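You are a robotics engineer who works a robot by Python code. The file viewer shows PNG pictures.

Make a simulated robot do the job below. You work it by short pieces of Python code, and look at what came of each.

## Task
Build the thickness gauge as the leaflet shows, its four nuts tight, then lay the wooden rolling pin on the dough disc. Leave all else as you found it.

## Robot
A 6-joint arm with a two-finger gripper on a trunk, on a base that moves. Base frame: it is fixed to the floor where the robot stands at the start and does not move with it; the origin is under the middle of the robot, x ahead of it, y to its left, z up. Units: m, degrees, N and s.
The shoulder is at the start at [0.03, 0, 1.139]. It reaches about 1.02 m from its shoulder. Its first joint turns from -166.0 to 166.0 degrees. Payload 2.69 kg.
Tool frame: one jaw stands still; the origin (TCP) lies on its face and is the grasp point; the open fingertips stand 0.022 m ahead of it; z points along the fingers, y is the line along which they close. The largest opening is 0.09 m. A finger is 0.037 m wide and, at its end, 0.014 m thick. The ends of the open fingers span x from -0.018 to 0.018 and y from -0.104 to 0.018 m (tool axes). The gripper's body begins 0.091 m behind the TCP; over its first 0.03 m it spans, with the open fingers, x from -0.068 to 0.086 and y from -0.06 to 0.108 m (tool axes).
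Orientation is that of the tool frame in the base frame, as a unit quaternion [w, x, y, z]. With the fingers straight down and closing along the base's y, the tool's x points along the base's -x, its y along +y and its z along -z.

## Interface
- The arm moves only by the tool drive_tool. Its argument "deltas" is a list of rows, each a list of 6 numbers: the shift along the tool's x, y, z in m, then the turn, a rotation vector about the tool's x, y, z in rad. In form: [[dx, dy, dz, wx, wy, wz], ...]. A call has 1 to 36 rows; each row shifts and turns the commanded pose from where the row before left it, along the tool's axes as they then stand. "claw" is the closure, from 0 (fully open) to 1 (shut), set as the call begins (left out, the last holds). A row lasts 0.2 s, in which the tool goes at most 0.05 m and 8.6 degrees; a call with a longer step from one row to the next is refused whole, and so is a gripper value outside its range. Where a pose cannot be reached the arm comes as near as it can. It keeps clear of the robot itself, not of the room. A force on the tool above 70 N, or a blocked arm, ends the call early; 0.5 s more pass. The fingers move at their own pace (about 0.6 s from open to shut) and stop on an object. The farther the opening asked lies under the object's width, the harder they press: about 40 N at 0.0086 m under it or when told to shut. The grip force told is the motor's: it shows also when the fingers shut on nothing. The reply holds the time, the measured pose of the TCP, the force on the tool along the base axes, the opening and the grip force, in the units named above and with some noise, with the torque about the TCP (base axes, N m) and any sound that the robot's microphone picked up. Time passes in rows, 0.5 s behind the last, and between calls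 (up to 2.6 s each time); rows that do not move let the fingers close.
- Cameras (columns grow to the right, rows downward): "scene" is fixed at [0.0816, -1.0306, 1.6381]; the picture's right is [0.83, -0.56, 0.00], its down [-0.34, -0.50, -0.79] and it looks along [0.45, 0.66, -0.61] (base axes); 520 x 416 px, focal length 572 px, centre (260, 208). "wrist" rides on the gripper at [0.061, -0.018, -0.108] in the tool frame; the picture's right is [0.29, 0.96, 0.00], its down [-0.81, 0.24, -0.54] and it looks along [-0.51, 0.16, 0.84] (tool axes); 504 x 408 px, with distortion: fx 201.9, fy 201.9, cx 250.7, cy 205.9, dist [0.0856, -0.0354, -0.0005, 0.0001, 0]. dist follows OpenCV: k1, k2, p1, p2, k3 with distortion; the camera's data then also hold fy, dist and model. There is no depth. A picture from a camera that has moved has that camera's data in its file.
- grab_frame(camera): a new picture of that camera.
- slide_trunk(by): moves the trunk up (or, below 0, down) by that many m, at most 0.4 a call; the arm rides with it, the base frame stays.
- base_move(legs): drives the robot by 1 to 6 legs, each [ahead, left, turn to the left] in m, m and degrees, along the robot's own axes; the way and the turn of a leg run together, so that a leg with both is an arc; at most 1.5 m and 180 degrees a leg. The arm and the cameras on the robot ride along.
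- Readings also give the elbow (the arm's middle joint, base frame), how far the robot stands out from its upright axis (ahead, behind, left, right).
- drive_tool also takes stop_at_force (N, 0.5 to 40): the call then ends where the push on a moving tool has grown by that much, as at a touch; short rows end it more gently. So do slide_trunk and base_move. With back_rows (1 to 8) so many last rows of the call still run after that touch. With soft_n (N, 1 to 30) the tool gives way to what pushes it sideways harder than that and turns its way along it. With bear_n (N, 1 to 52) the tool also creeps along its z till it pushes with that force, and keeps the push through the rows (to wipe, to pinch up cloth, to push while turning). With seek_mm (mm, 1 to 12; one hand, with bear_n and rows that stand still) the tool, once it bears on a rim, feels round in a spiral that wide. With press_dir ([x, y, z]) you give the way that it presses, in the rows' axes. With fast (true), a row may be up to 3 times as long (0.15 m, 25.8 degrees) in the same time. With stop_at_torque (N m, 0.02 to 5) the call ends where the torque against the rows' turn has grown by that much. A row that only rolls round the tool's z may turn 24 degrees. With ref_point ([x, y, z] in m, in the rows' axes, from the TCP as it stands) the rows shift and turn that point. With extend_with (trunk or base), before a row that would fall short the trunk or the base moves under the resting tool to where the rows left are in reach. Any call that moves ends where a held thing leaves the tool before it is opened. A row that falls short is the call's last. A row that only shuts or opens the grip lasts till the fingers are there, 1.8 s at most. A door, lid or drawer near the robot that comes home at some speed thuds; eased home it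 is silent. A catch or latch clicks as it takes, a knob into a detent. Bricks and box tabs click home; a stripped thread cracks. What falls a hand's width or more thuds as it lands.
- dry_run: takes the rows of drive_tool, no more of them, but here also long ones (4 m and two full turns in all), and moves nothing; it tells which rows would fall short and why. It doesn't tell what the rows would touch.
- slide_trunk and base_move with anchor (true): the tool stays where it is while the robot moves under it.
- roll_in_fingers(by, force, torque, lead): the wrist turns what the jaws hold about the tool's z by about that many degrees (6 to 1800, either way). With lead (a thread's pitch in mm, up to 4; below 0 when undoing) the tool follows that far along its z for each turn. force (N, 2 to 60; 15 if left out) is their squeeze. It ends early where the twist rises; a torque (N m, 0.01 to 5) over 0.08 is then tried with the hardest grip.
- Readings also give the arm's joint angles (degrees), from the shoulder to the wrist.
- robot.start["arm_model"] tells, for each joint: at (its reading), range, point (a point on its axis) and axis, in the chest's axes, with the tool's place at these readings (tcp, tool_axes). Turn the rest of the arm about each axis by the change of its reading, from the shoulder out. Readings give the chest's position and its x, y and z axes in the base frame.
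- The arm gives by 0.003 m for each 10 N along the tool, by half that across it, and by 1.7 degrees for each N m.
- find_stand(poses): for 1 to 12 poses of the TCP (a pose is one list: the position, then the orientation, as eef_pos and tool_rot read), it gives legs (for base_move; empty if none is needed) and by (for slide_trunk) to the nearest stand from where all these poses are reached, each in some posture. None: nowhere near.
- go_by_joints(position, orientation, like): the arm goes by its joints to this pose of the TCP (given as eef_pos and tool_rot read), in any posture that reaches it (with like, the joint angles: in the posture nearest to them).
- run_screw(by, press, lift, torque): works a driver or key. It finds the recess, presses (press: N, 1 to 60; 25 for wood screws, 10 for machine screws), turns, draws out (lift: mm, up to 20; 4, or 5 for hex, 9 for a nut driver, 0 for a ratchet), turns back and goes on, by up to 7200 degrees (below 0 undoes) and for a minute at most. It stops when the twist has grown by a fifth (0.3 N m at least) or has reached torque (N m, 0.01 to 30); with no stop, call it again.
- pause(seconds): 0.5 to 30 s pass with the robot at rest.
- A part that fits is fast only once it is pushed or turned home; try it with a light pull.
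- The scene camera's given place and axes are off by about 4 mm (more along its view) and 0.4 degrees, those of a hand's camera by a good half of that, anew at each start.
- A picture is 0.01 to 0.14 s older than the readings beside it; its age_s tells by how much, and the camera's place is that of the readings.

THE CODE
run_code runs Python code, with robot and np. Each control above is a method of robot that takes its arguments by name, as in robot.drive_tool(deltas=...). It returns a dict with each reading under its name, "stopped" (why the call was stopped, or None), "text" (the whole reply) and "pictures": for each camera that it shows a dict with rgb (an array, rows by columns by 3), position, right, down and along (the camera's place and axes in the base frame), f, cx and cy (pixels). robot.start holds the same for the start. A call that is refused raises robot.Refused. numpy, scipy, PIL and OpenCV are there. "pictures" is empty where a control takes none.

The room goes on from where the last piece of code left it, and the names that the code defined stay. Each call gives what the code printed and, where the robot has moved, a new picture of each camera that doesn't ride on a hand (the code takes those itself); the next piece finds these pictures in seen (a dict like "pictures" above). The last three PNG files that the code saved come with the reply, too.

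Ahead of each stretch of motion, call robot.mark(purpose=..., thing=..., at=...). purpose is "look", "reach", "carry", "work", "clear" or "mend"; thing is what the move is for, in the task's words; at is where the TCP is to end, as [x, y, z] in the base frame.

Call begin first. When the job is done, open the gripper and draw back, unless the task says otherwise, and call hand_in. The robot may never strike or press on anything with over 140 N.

Request:
begin()

```text
The code runs in /workdir/runs/start0.
clock: 0.0
eef_pos: [0.4129, 0.1927, 0.962]
tool_rot: [-0.001, 0.0, 1.0, 0.0]
wrist_force: [0.6, 0.8, 0.2]
torque: [-0.02, -0.02, -0.03]
gripper_width: 0.0898
finger_force: 0.0
joint angles: [-26.9, 22.8, 0.0, 125.0, -0.1, 32.2, 26.9]
elbow: [0.2048, 0.0848, 1.4992]
trunk travel left (down, up): [-0.208, 0.332]
robot x, y, heading: [0.0013, 0.0005, -0.1]
stands out: [0.496, 0.27, 0.31, 0.27]
chest position: [0.0028, 0.0005, 1.1387]
chest axes: [[1.0, 0.0, -0.0024], [0.0, 1.0, -0.001], [0.0024, 0.001, 1.0]]
at 0 s; pictures: scene
```

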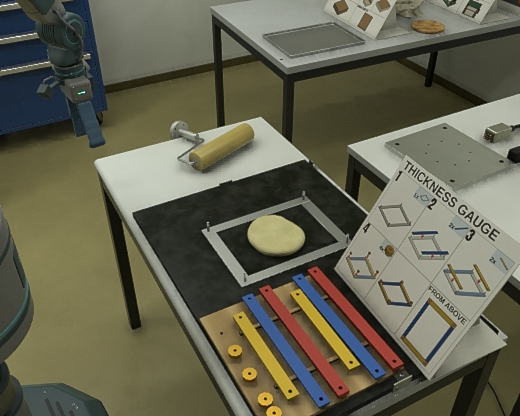

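```python
from PIL import Image
import json
print({k:v for k,v in robot.start.items() if k not in('pictures','text')})
s=robot.grab_frame(camera='scene'); w=robot.grab_frame(camera='wrist')
print(s['text']); print(w['text'])
S=s['pictures']['scene'];W=w['pictures']['wrist']
print({k:v for k,v in S.items() if k!='rgb'});print({k:v for k,v in W.items() if k!='rgb'})
Image.fromarray(S['rgb']).resize((1560,1248),Image.LANCZOS).save('s.png')
Image.fromarray(W['rgb']).resize((1008,816),Image.LANCZOS).save('w.png')
```

```text
{'stopped': None, 'clock': 0.0, 'eef_pos': [0.4129, 0.1927, 0.962], 'tool_rot': [-0.001, 0.0, 1.0, 0.0], 'wrist_force': [0.6, 0.8, 0.2], 'torque': [-0.02, -0.02, -0.03], 'gripper_width': 0.0898, 'finger_force': 0.0, 'joint angles': [-26.9, 22.8, 0.0, 125.0, -0.1, 32.2, 26.9], 'elbow': [0.2048, 0.0848, 1.4992], 'trunk travel left (down, up)': [-0.208, 0.332], 'robot x, y, heading': [0.0013, 0.0005, -0.1], 'stands out': [0.496, 0.27, 0.31, 0.27], 'chest position': [0.0028, 0.0005, 1.1387], 'chest axes': [[1.0, 0.0, -0.0024], [0.0, 1.0, -0.001], [0.0024, 0.001, 1.0]], 'arm_model': {'at': [-26.85, 22.79, 0.0, 124.97, -0.07, 32.17, 26.92], 'range': [[-164.0, 164.0], [-84.0, 118.0], [0.0, 0.0], [2.0, 147.0], [-164.0, 164.0], [-115.0, 115.0], [-172.0, 172.0]], 'point': [[0.0277, -0.0009, -0.1724], [0.0273, -0.0011, 0.0007], [0.0691, 0.0201, 0.113], [0.1992, 0.086, 0.3598], [0.2862, 0.13, 0.2799], [0.4079, 0.1916, 0.0649], [0.4082, 0.1917, -0.0051]], 'axis': [[0.0024, 0.001, -1.0], [-0.4517, 0.8922, -0.0002], [0.0, 0.0, 0.0], [-0.4517, 0.8922, -0.0002], [0.478, 0.2418, -0.8444], [-0.4527, 0.8917, -0.0009], [0.0038, 0.0009, -1.0]], 'slides': [False, False, False, False, False, False, False], 'tcp': [0.4088, 0.1918, -0.1731], 'tool_axes': [[-1.0, 0.0, -0.0038], [0.0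, 1.0, 0.0009], [0.0038, 0.0009, -1.0]]}}
taken
taken
{'position': array([ 0.0816, -1.0306,  1.6381]), 'right': array([ 0.8264, -0.5632,  0.    ]), 'down': array([-0.3426, -0.5027, -0.7937]), 'along': array([ 0.447 ,  0.6559, -0.6083]), 'f': 571.5, 'cx': 260.0, 'cy': 208.0, 'age_s': 0.099}
{'position': array([0.3535, 0.1759, 1.0708]), 'right': array([-2.872e-01,  9.579e-01,  9.000e-04]), 'down': array([0.8092, 0.242 , 0.5354]), 'along': array([ 0.5126,  0.1545, -0.8446]), 'f': 201.9, 'cx': 250.7, 'cy': 205.9, 'fy': 201.9, 'dist': array([ 0.0856, -0.0354, -0.0005,  0.0001,  0.    ]), 'model': 'radial', 'age_s': 0.094}
at 0 s; pictures: s.png, w.png
```

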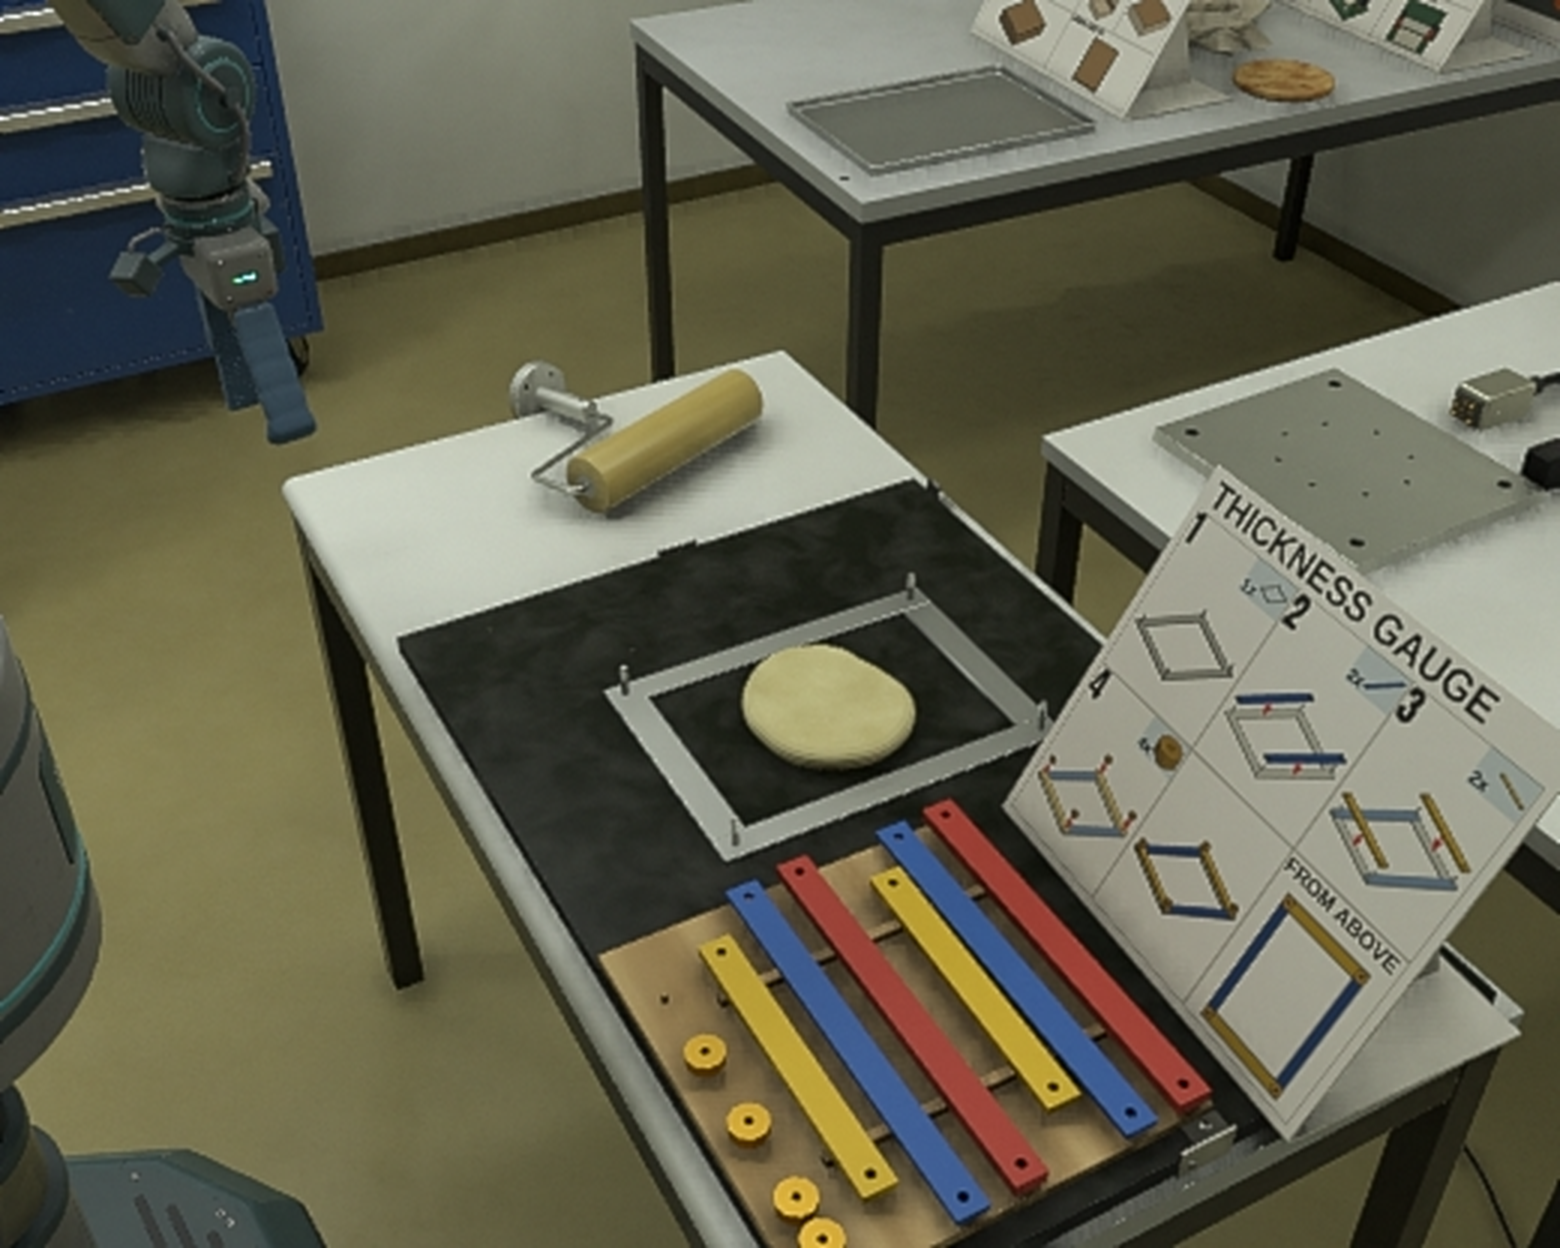

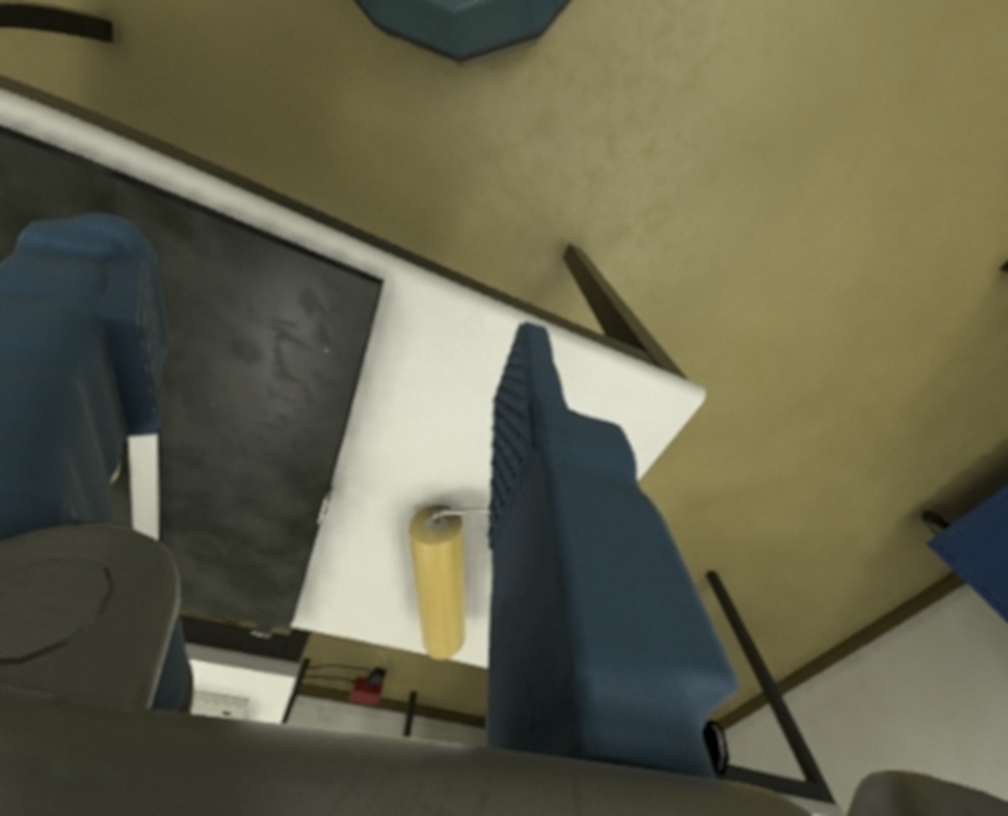

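```python
def avg(cam,n=8):
    ps=[robot.grab_frame(camera=cam)['pictures'][cam] for _ in range(n)]
    P=dict(ps[-1]); P['rgb']=np.mean([p['rgb'].astype(float) for p in ps],0)
    for k in('position','right','down','along'): P[k]=np.mean([np.array(p[k]) for p in ps],0)
    return P
def crop(P,box,sc,name,gain=1.0):
    im=Image.fromarray(np.clip(P['rgb']*gain,0,255).astype(np.uint8)).crop(box)
    im=im.resize((im.width*sc,im.height*sc),Image.BICUBIC); im.save(name); return im
S0=avg('scene',16); W0=avg('wrist',8)
crop(S0,(330,150,520,385),6,'a.png')
crop(S0,(190,175,370,305),8,'b.png')
crop(S0,(190,256,420,416),7,'c.png')
```

```text
at 0 s; pictures: a.png, b.png, c.png
```

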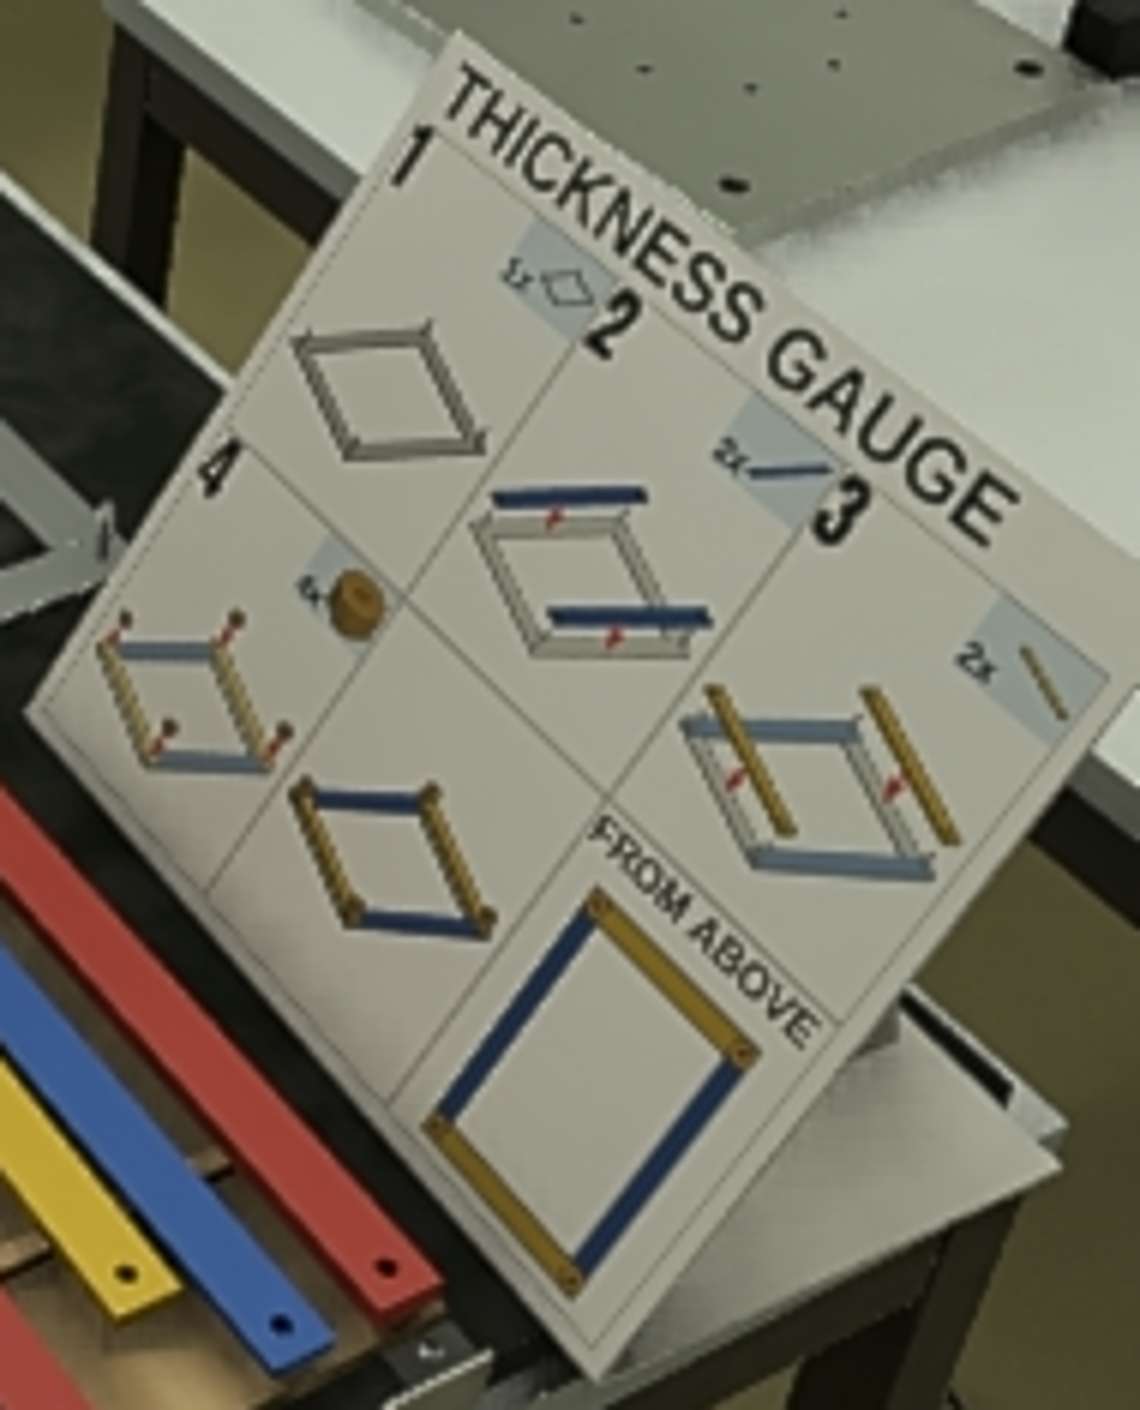

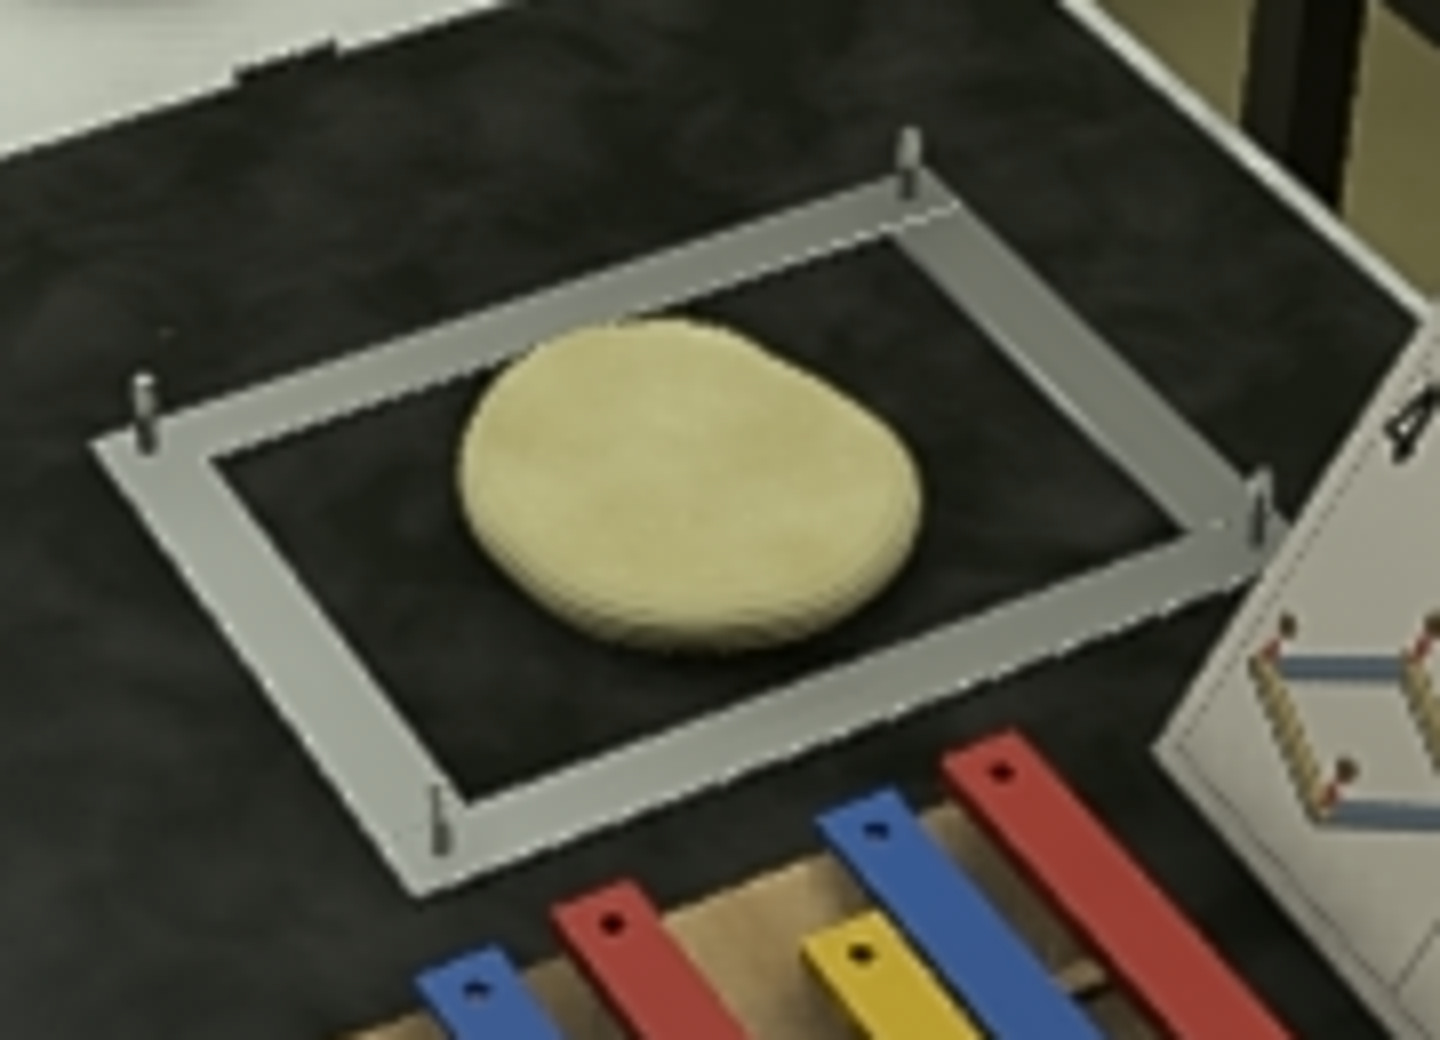

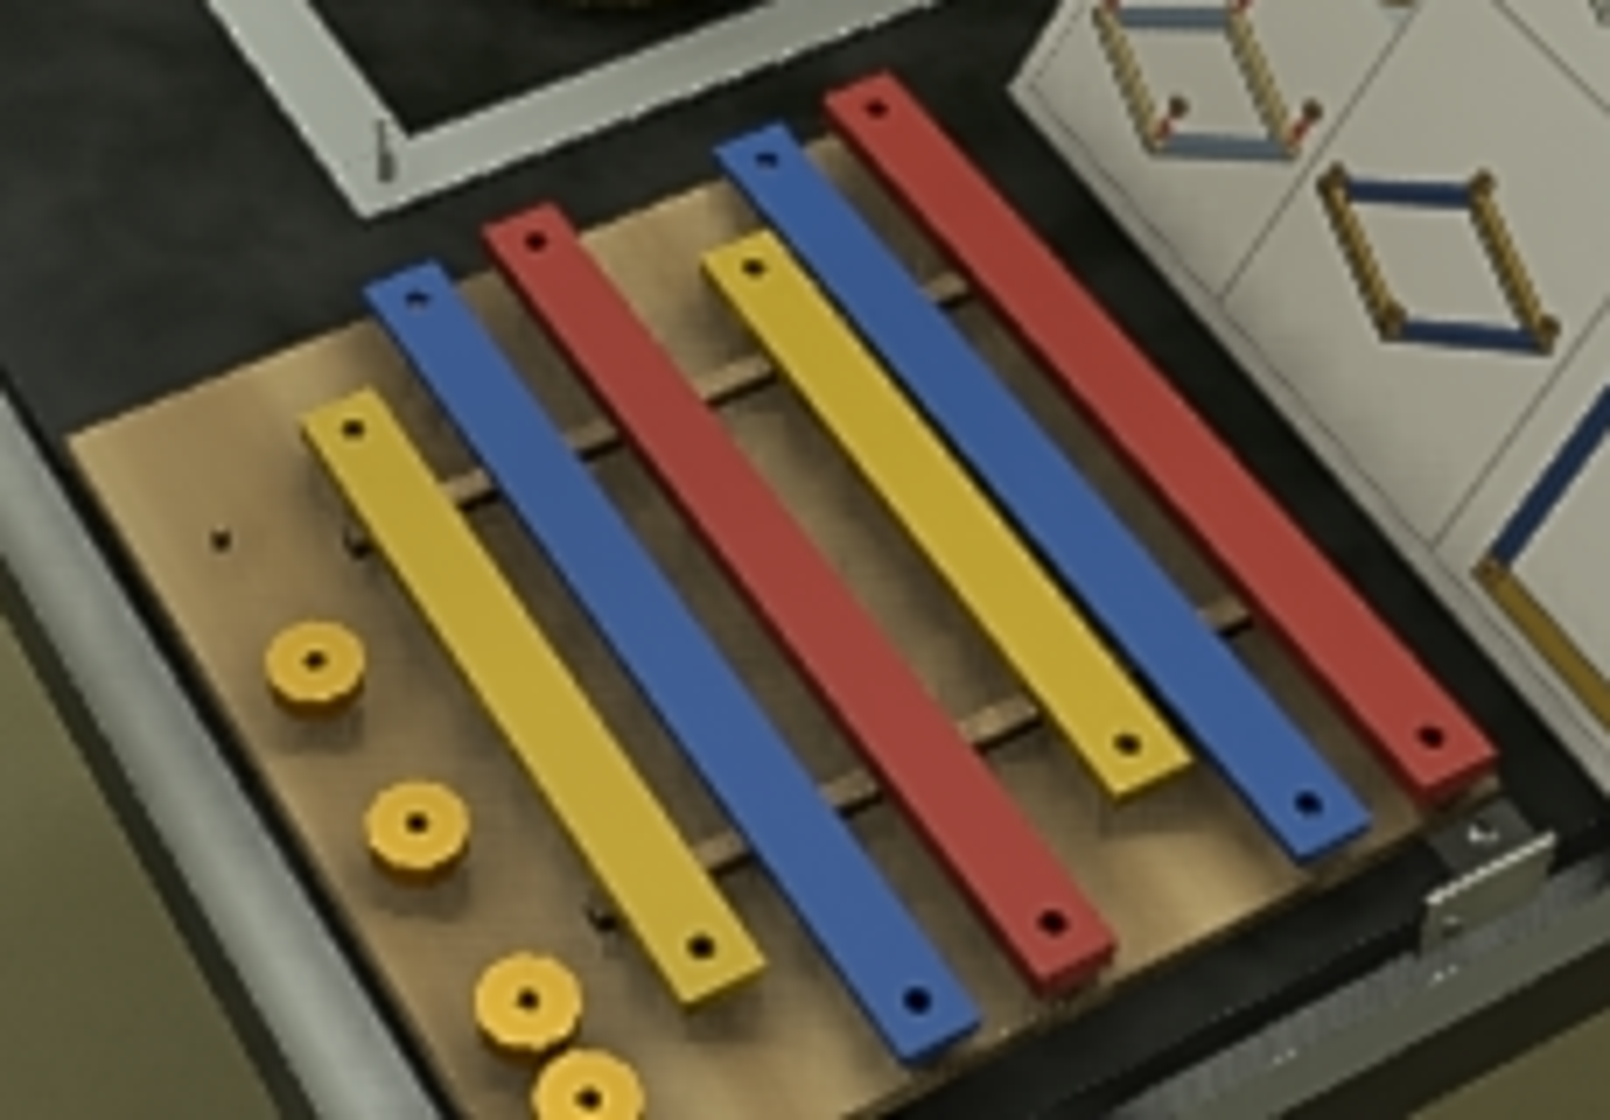

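```python
import cv2
from scipy.spatial.transform import Rotation as Rot
from scipy.optimize import least_squares
np.set_printoptions(precision=4,suppress=True,linewidth=160)
def Rcam(P): return np.array([P['right'],P['down'],P['along']],float).T
def ray(P,u,v):
    if 'dist' in P:
        K=np.array([[P['f'],0,P['cx']],[0,P['fy'],P['cy']],[0,0,1.]])
        x,y=cv2.undistortPointsIter(np.array([[[u,v]]],float),K,np.array(P['dist'],float),None,None,(3,100,1e-9))[0,0]
    else: x,y=(u-P['cx'])/P['f'],(v-P['cy'])/P['f']
    d=Rcam(P)@np.array([x,y,1]); return np.array(P['position'],float),d/np.linalg.norm(d)
def proj(P,X):
    X=np.atleast_2d(X); c=(X-np.array(P['position']))@np.linalg.inv(Rcam(P)).T
    x=c[:,0]/c[:,2];y=c[:,1]/c[:,2]
    if 'dist' in P:
        k1,k2,p1,p2,k3=P['dist'];r2=x*x+y*y;m=1+k1*r2+k2*r2**2+k3*r2**3
        x,y=x*m+2*p1*x*y+p2*(r2+2*x*x),y*m+p1*(r2+2*y*y)+2*p2*x*y
    return np.c_[x*P['f']+P['cx'],y*P.get('fy',P['f'])+P['cy']]
def onz(P,u,v,z):
    o,d=ray(P,u,v); return o+d*(z-o[2])/d[2]
def tri(obs):
    A=np.zeros((3,3));b=np.zeros(3);rs=[ray(*o) for o in obs]
    for o,d in rs:
        M=np.eye(3)-np.outer(d,d);A+=M;b+=M@o
    X=np.linalg.solve(A,b); return X,[round(float(np.linalg.norm(np.cross(X-o,d))),4) for o,d in rs]
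print(tri([(S0,132.7,212),(W0,190.8,139.6)]))
print(tri([(S0,94.3,161.5),(W0,352,196)]))
print(tri([(S0,305,159.5),(W0,146,313)]))
print(tri([(S0,193.5,163),(W0,218,259)]))
src=np.float32([[330+457/6,150+28/6],[330+1215/6,150+607/6],[330+597/6,150+1385/6],[330+22/6,150+712/6]])-0.5
H=cv2.getPerspectiveTransform(src,np.float32([[0,0],[1400,0],[1400,1000],[0,1000]]))
Image.fromarray(cv2.warpPerspective(np.clip(S0['rgb']*1.3,0,255).astype(np.uint8),H,(1400,1000),flags=cv2.INTER_CUBIC)).save('a.png')
crop(S0,(155,105,275,185),11,'b.png')
```

```text
(array([0.4631, 0.1094, 0.7384]), [0.0003, 0.0003])
(array([0.483 , 0.4226, 0.7206]), [0.004, 0.004])
(array([0.9818, 0.0579, 0.7373]), [0.0007, 0.0007])
(array([0.6957, 0.2039, 0.7546]), [0.0022, 0.0022])
at 0 s; pictures: a.png, b.png
```

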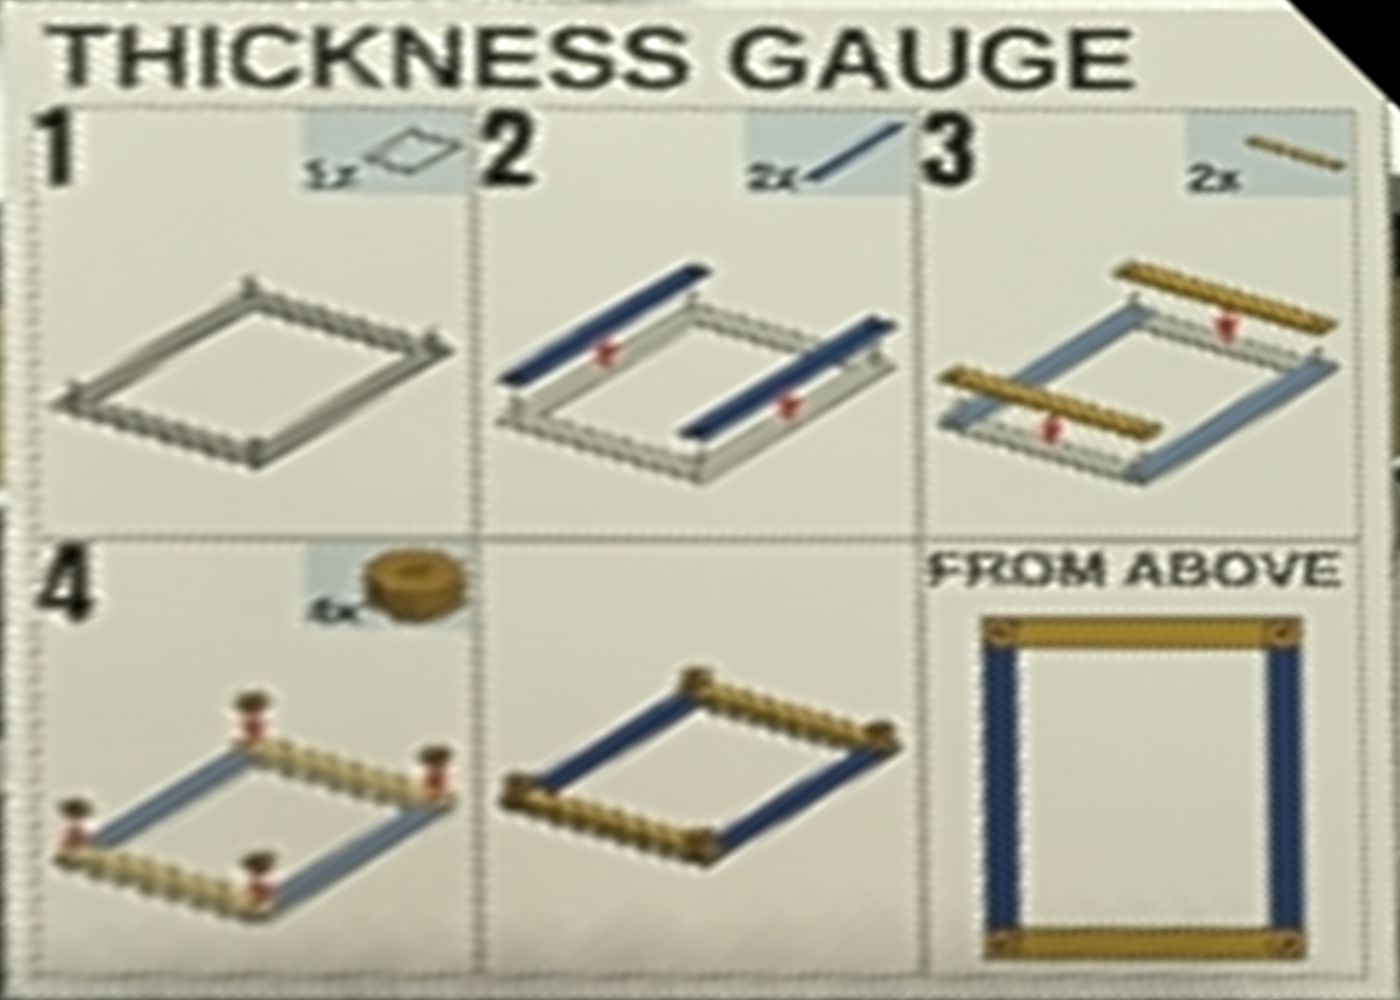

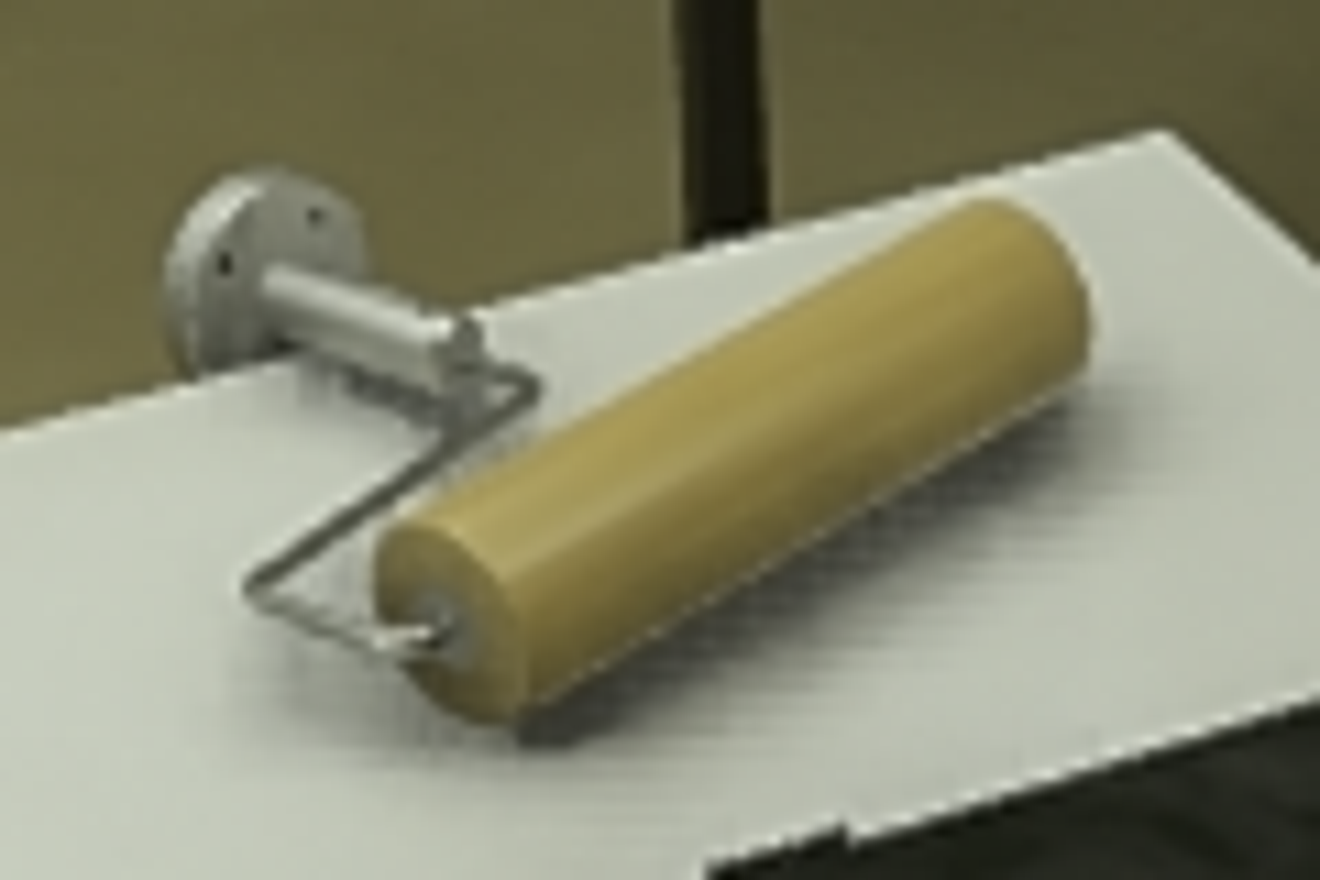

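```python
def cp(box,sc,x,y): return box[0]+x/sc-0.5, box[1]+y/sc-0.5
bb=(190,175);bc=(190,256)
studpx={'NL':(147,450),'FL':(908,194),'FR':(1258,545),'NR':(441,852)}
studtop={'NL':(143,380),'FL':(910,132),'FR':(1264,473),'NR':(437,783)}
st={k:onz(S0,*cp(bb,8,*v),0.741) for k,v in studpx.items()}
for k in st:
    print(k,st[k],onz(S0,*cp(bb,8,*studtop[k]),0.765))
for a,b in(('NL','FL'),('NR','FR'),('NL','NR'),('FL','FR')):
    d=st[b]-st[a];print(a,b,np.linalg.norm(d),np.degrees(np.arctan2(d[1],d[0])))
holes={'Y1':((352,428),(701,946)),'B1':((416,297),(916,999)),'R1':((535,240),(1052,922)),'Y2':((752,266),(1127,744)),'B2':((766,158),(1307,803)),'R2':((876,107),(1431,736))}
for k,(a,b) in holes.items():
    A=onz(S0,*cp(bc,7,*a),0.765);B=onz(S0,*cp(bc,7,*b),0.765);d=A-B
    print(k,A,B,(A+B)/2,np.linalg.norm(d),np.degrees(np.arctan2(d[1],d[0])))
nutpx=[(314,659),(416,822),(527,999),(588,1098)]
for n in nutpx: print(onz(S0,*cp(bc,7,*n),0.765))
print('dough',onz(S0,*cp(bb,8,690,465),0.755))
def topview(P,x0,x1,y0,y1,z,res,name=None,gain=1):
    xs=np.arange(x1,x0,-res);ys=np.arange(y1,y0,-res)
    X,Y=np.meshgrid(xs,ys,indexing='ij')
    uv=proj(P,np.c_[X.ravel(),Y.ravel(),np.full(X.size,z)]).astype(np.float32)
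    im=cv2.remap(np.clip(P['rgb']*gain,0,255).astype(np.uint8),uv[:,0].reshape(X.shape),uv[:,1].reshape(X.shape),cv2.INTER_CUBIC)
    if name: Image.fromarray(im).save(name)
    return im
topview(S0,0.3,1.1,-0.8,0.5,0.745,0.001,'a.png')
for p in [(22,712),(597,1385)]: print(onz(S0,*cp((330,150),6,*p),0.738))
```

```text
NL [ 0.5835 -0.0671  0.741 ] [ 0.5858 -0.0633  0.765 ]
FL [ 0.8571 -0.094   0.741 ] [ 0.8577 -0.0925  0.765 ]
FR [ 0.8356 -0.2926  0.741 ] [ 0.8385 -0.2887  0.765 ]
NR [ 0.5632 -0.2635  0.741 ] [ 0.564  -0.2611  0.765 ]
NL FL 0.27491394516456996 -5.618416750299326
NR FR 0.2739305864973178 -6.104653023521525
NL NR 0.19744230264320278 -95.888652103631
FL FR 0.19977403924473988 -96.170364696093
Y1 [ 0.4872 -0.3633  0.765 ] [ 0.4669 -0.5585  0.765 ] [ 0.477  -0.4609  0.765 ] 0.1963155825285798 84.0756540422141
B1 [ 0.5306 -0.3307  0.765 ] [ 0.5022 -0.6012  0.765 ] [ 0.5164 -0.466   0.765 ] 0.27193564490394867 83.98786855854964
R1 [ 0.5733 -0.3314  0.765 ] [ 0.545  -0.6032  0.765 ] [ 0.5591 -0.4673  0.765 ] 0.27326951246129766 84.05041428839112
Y2 [ 0.621 -0.377  0.765] [ 0.5975 -0.5723  0.765 ] [ 0.6093 -0.4746  0.765 ] 0.1967160621616273 83.1591539913896
B2 [ 0.6524 -0.3428  0.765 ] [ 0.624 -0.613  0.765] [ 0.6382 -0.4779  0.765 ] 0.27175265131631005 83.99606520433127
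R2 [ 0.6947 -0.3441  0.765 ] [ 0.6661 -0.6159  0.765 ] [ 0.6804 -0.48    0.765 ] 0.2732249169765031 83.99642226006806
[ 0.4341 -0.4269  0.765 ]
[ 0.4279 -0.4866  0.765 ]
[ 0.4217 -0.5464  0.765 ]
[ 0.4183 -0.5776  0.765 ]
dough [ 0.707  -0.1802  0.755 ]
[ 0.7539 -0.3399  0.738 ]
[ 0.7061 -0.6719  0.738 ]
at 0 s; pictures: a.png
```

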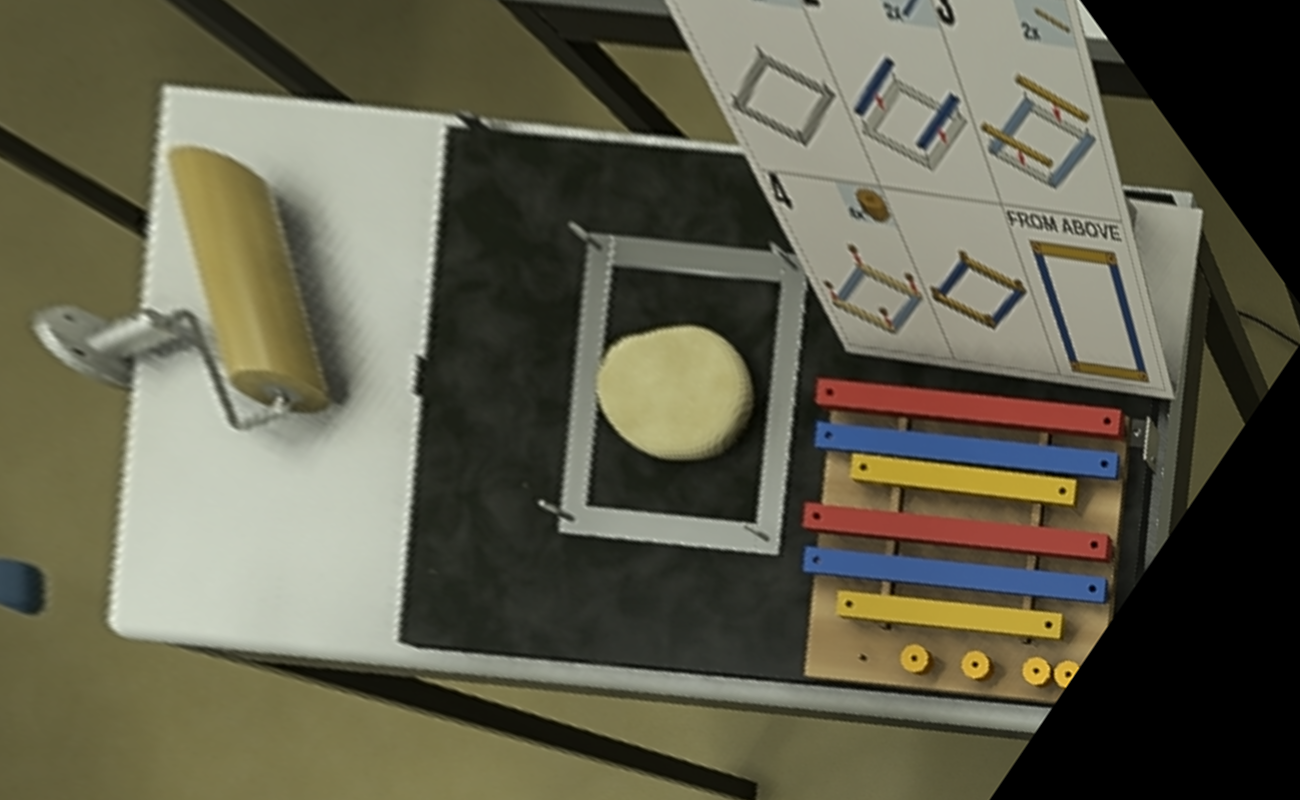

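```python
from PIL import ImageDraw
def R_of(q): return Rot.from_quat([q[1],q[2],q[3],q[0]]).as_matrix()
def q_of(R):
    q=Rot.from_matrix(R).as_quat(); return [q[3],q[0],q[1],q[2]]
def overlay(P,box,sc,name,pts,gain=1.0,r=3):
    im=crop(P,box,sc,name,gain);d=ImageDraw.Draw(im)
    for u,v in proj(P,np.array(pts)):
        x=(u+0.5-box[0])*sc;y=(v+0.5-box[1])*sc
        d.ellipse([x-r,y-r,x+r,y+r],outline=(255,0,0))
    im.save(name)
p0=np.array(robot.start['eef_pos']);R0=R_of(robot.start['tool_rot'])
tp=[[0,0,0]]+[[x,y,0.022] for x in(-.018,.018) for y in(0,0.018,-0.09,-0.104)]
pts=[p0+R0@np.array(t) for t in tp]
overlay(S0,(20,40,130,160),10,'a.png',pts,1.6)
overlay(W0,(0,0,504,408),3,'b.png',pts,1.4)
print(robot.start['text'])
print([m for m in dir(robot) if not m.startswith('_')])
```

```text
clock: 0.0
eef_pos: [0.4129, 0.1927, 0.962]
tool_rot: [-0.001, 0.0, 1.0, 0.0]
wrist_force: [0.6, 0.8, 0.2]
torque: [-0.02, -0.02, -0.03]
gripper_width: 0.0898
finger_force: 0.0
joint angles: [-26.9, 22.8, 0.0, 125.0, -0.1, 32.2, 26.9]
elbow: [0.2048, 0.0848, 1.4992]
trunk travel left (down, up): [-0.208, 0.332]
robot x, y, heading: [0.0013, 0.0005, -0.1]
stands out: [0.496, 0.27, 0.31, 0.27]
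chest position: [0.0028, 0.0005, 1.1387]
chest axes: [[1.0, 0.0, -0.0024], [0.0, 1.0, -0.001], [0.0024, 0.001, 1.0]]
['Refused', 'start']
at 0 s; pictures: a.png, b.png
```

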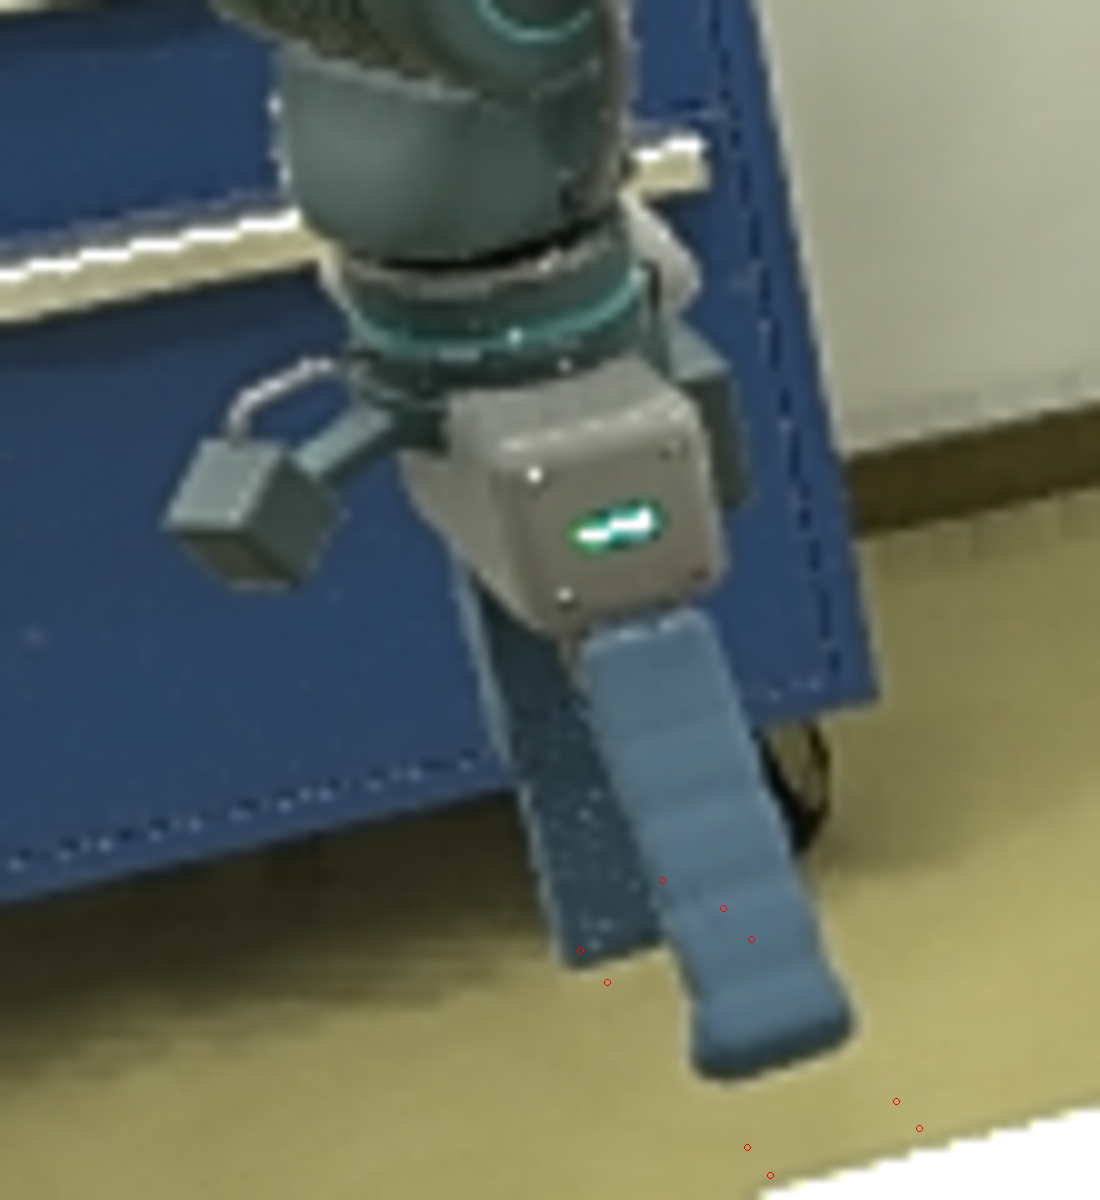

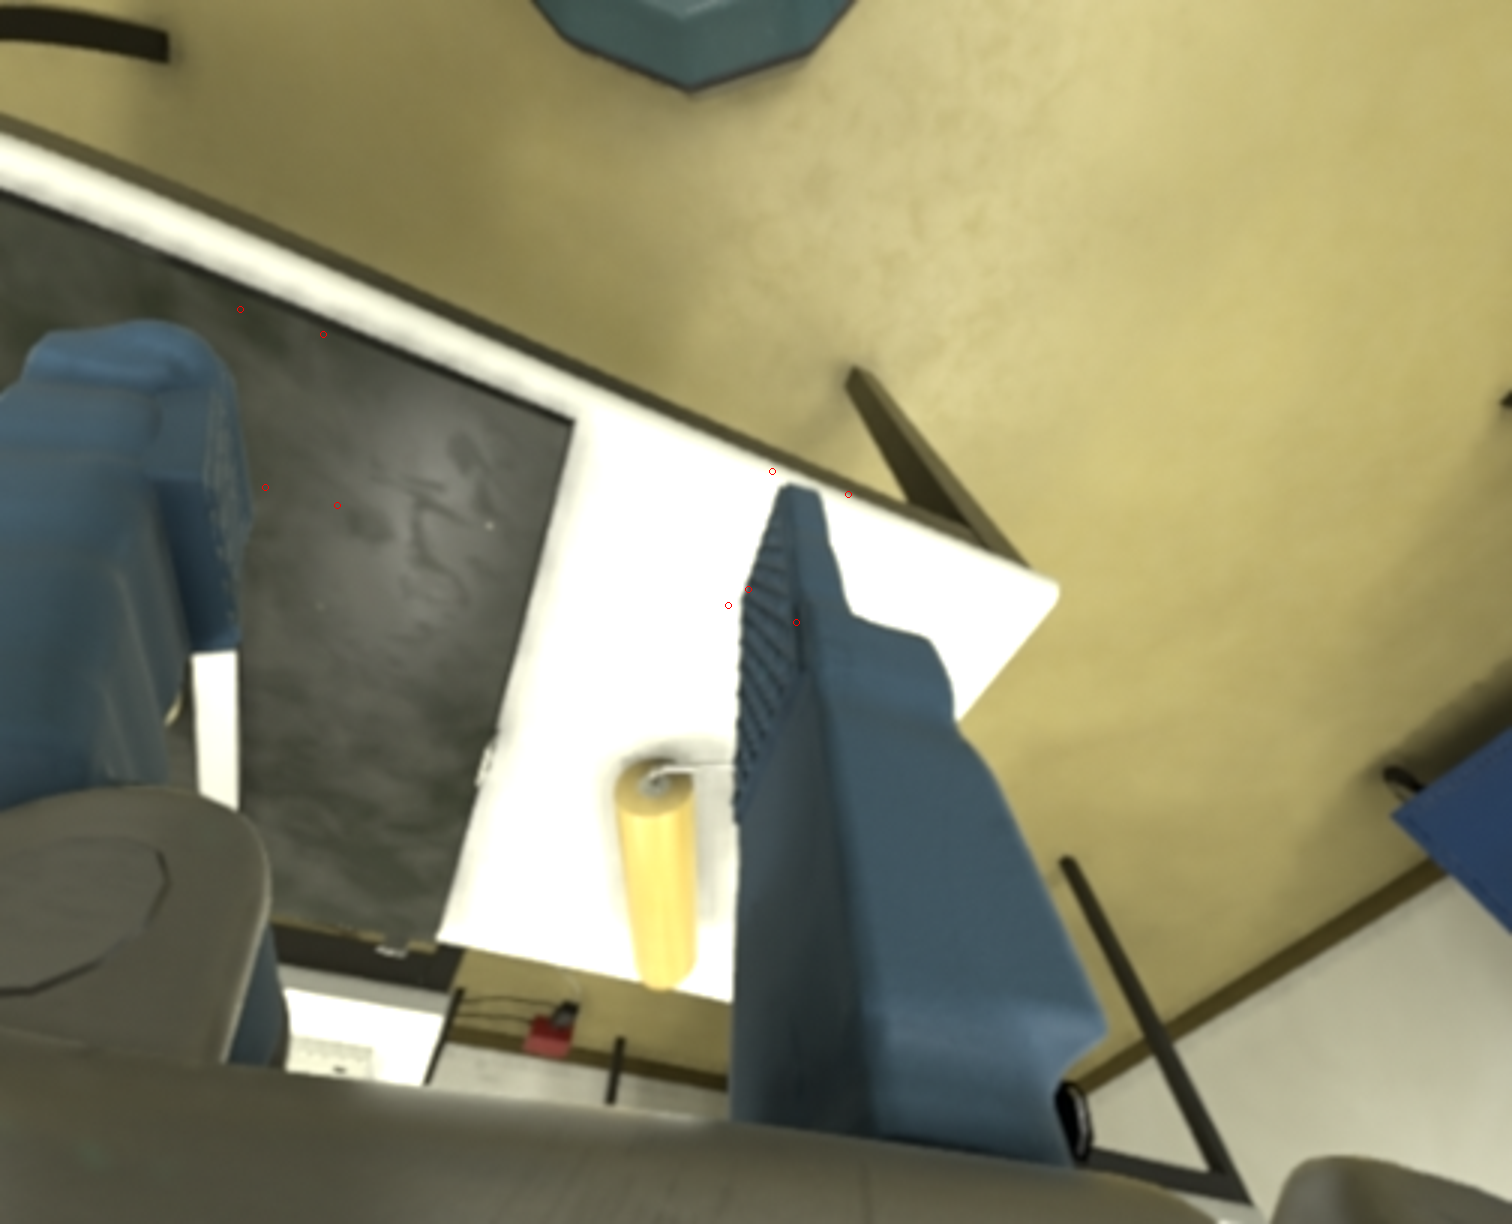

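```python
bp=(155,105)
for z in (0.755,0.765):
    a=onz(S0,*cp(bp,11,450,622),z);b=onz(S0,*cp(bp,11,1015,290),z);f=onz(S0,*cp(bp,11,275,285),z)
    print(a,b,(a+b)/2,np.linalg.norm(b-a),np.degrees(np.arctan2(*(b-a)[1::-1])),f)
# leaflet top-left corner: on the plane through bottom-left, normal to the bottom edge
L0=onz(S0,*cp((330,150),6,22,712),0.738);L1=onz(S0,*cp((330,150),6,597,1385),0.738);e=(L1-L0)/np.linalg.norm(L1-L0)
o,d=ray(S0,*cp((330,150),6,457,28));LT=o+d*((L0-o)@e)/(d@e);print('leaflet',L0,L1,LT,np.linalg.norm(LT-L0),np.linalg.norm(L1-L0))
def Rdown(psi): return Rot.from_euler('z',psi,degrees=True).as_matrix()@np.diag([-1.,1,-1])
poses=[[0.857,-0.08,0.77]+q_of(Rdown(-6)),[0.836,-0.28,0.77]+q_of(Rdown(-6)),[0.43,-0.58,0.77]+q_of(Rdown(-96)),[0.44,-0.42,0.85]+q_of(Rdown(-96)),[0.79,0.26,0.77]+q_of(Rdown(10)),[0.58,-0.06,0.85]+q_of(Rdown(-6)),[0.65,-0.48,0.77]+q_of(Rdown(-96))]
print(robot.find_stand(poses=[[float(x) for x in p] for p in poses])['text'])
# pivot of moving jaw
def tool_ray(P,p,R,u,v):
    o,d=ray(P,u,v);return R.T@(o-p),R.T@d
for nm,(u,v),x in [('pivot',(15,303),0.022),('fix tip in',(785/3,485/3),0.018),('fix tip out',(820/3,492/3),0.018),('mov tip in',(205/3,340/3),0.018),('mov tip out',(40/3,335/3),0.018),('fix step',(850/3,612/3),0.018),('fix step out',(932/3,638/3),0.018)]:
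    o,d=tool_ray(W0,p0,R0,u,v);print(nm,o+d*(x-o[0])/d[0])
print(onz(W0,230,29,0.2),onz(W0,230,29,0.3))
```

```text
[0.7023 0.2066 0.755 ] [0.917  0.2677 0.755 ] [0.8097 0.2371 0.755 ] 0.223188579643099 15.878488255924792 [0.7469 0.387  0.755 ]
[0.6953 0.1926 0.765 ] [0.9076 0.253  0.765 ] [0.8014 0.2228 0.765 ] 0.22066124888052288 15.878488255924804 [0.7394 0.3709 0.765 ]
leaflet [ 0.7539 -0.3399  0.738 ] [ 0.7061 -0.6719  0.738 ] [ 0.9059 -0.3618  1.0006] 0.3042482861966409 0.3354078598167072
legs: [[0.225, -0.075, 0.0]]
by: 0.0
pivot [ 0.022  -0.0418 -0.09  ]
fix tip in [0.018  0.003  0.0153]
fix tip out [0.018  0.0111 0.0173]
mov tip in [ 0.018  -0.0958  0.0011]
mov tip out [ 0.018  -0.1062 -0.0143]
fix step [ 0.018   0.0109 -0.032 ]
fix step out [ 0.018   0.0238 -0.0334]
[0.2606 0.0799 0.2   ] [0.2712 0.0909 0.3   ]
at 0 s; pictures: scene
```

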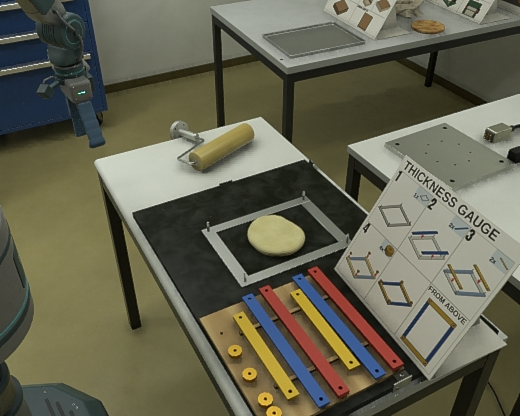

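```python
o,d=ray(S0,34,300);print('trunk radius',abs(np.cross(o[:2],d[:2]/np.linalg.norm(d[:2]))))
g=robot.grab_frame(camera='wrist');print(g.keys())
ps=[robot.grab_frame(camera='wrist')['pictures']['wrist'] for _ in range(4)]
for p in ps: print(p['position'],p['right'],p['along'])
robot.mark(purpose='reach',thing='blue strip',at=[0.603,0.093,0.962])
r=robot.base_move(legs=[[0.19,-0.10,0]]);print(r['text'])
W1=avg('wrist',6);crop(W1,(0,0,504,408),2,'a.png')
p1=np.array(r['eef_pos']);R1=R_of(r['tool_rot'])
print(R1.T@(W1['position']-p1),R1.T@Rcam(W1));print(R0.T@(W0['position']-p0),R0.T@Rcam(W0))
```

```text
trunk radius 0.1650923573019284
dict_keys(['stopped', 'text', 'taken', 'pictures'])
[0.3535 0.1759 1.0708] [-0.2872  0.9579  0.0009] [ 0.5126  0.1545 -0.8446]
[0.3535 0.1759 1.0708] [-0.2872  0.9579  0.0009] [ 0.5126  0.1545 -0.8446]
[0.3535 0.1759 1.0708] [-0.2872  0.9579  0.0009] [ 0.5126  0.1545 -0.8446]
[0.3535 0.1759 1.0708] [-0.2872  0.9579  0.0009] [ 0.5126  0.1545 -0.8446]
clock: 2.0
eef_pos: [0.6032, 0.0928, 0.9622]
tool_rot: [-0.002, -0.001, 1.0, 0.0]
wrist_force: [0.4, 0.2, 0.1]
torque: [0.02, 0.07, 0.01]
gripper_width: 0.0898
finger_force: 0.1
joint angles: [-26.9, 22.8, 0.0, 124.9, -0.1, 32.3, 27.0]
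elbow: [0.3945, -0.0109, 1.499]
trunk travel left (down, up): [-0.208, 0.332]
robot x, y, heading: [0.188, -0.1048, 0.1]
stands out: [0.497, 0.27, 0.31, 0.27]
chest position: [0.1909, -0.0999, 1.1385]
chest axes: [[1.0, 0.0017, -0.0026], [-0.0017, 1.0, -0.0009], [0.0026, 0.001, 1.0]]
[ 0.0614 -0.018  -0.1075] [[ 0.2877 -0.8081 -0.514 ]
 [ 0.9578  0.2437  0.1529]
 [ 0.0018 -0.5363  0.8441]]
[ 0.0596 -0.0168 -0.1087] [[ 0.2872 -0.8081 -0.5143]
 [ 0.9579  0.242   0.1545]
 [-0.0003 -0.537   0.8436]]
at 2 s; pictures: scene, a.png
```

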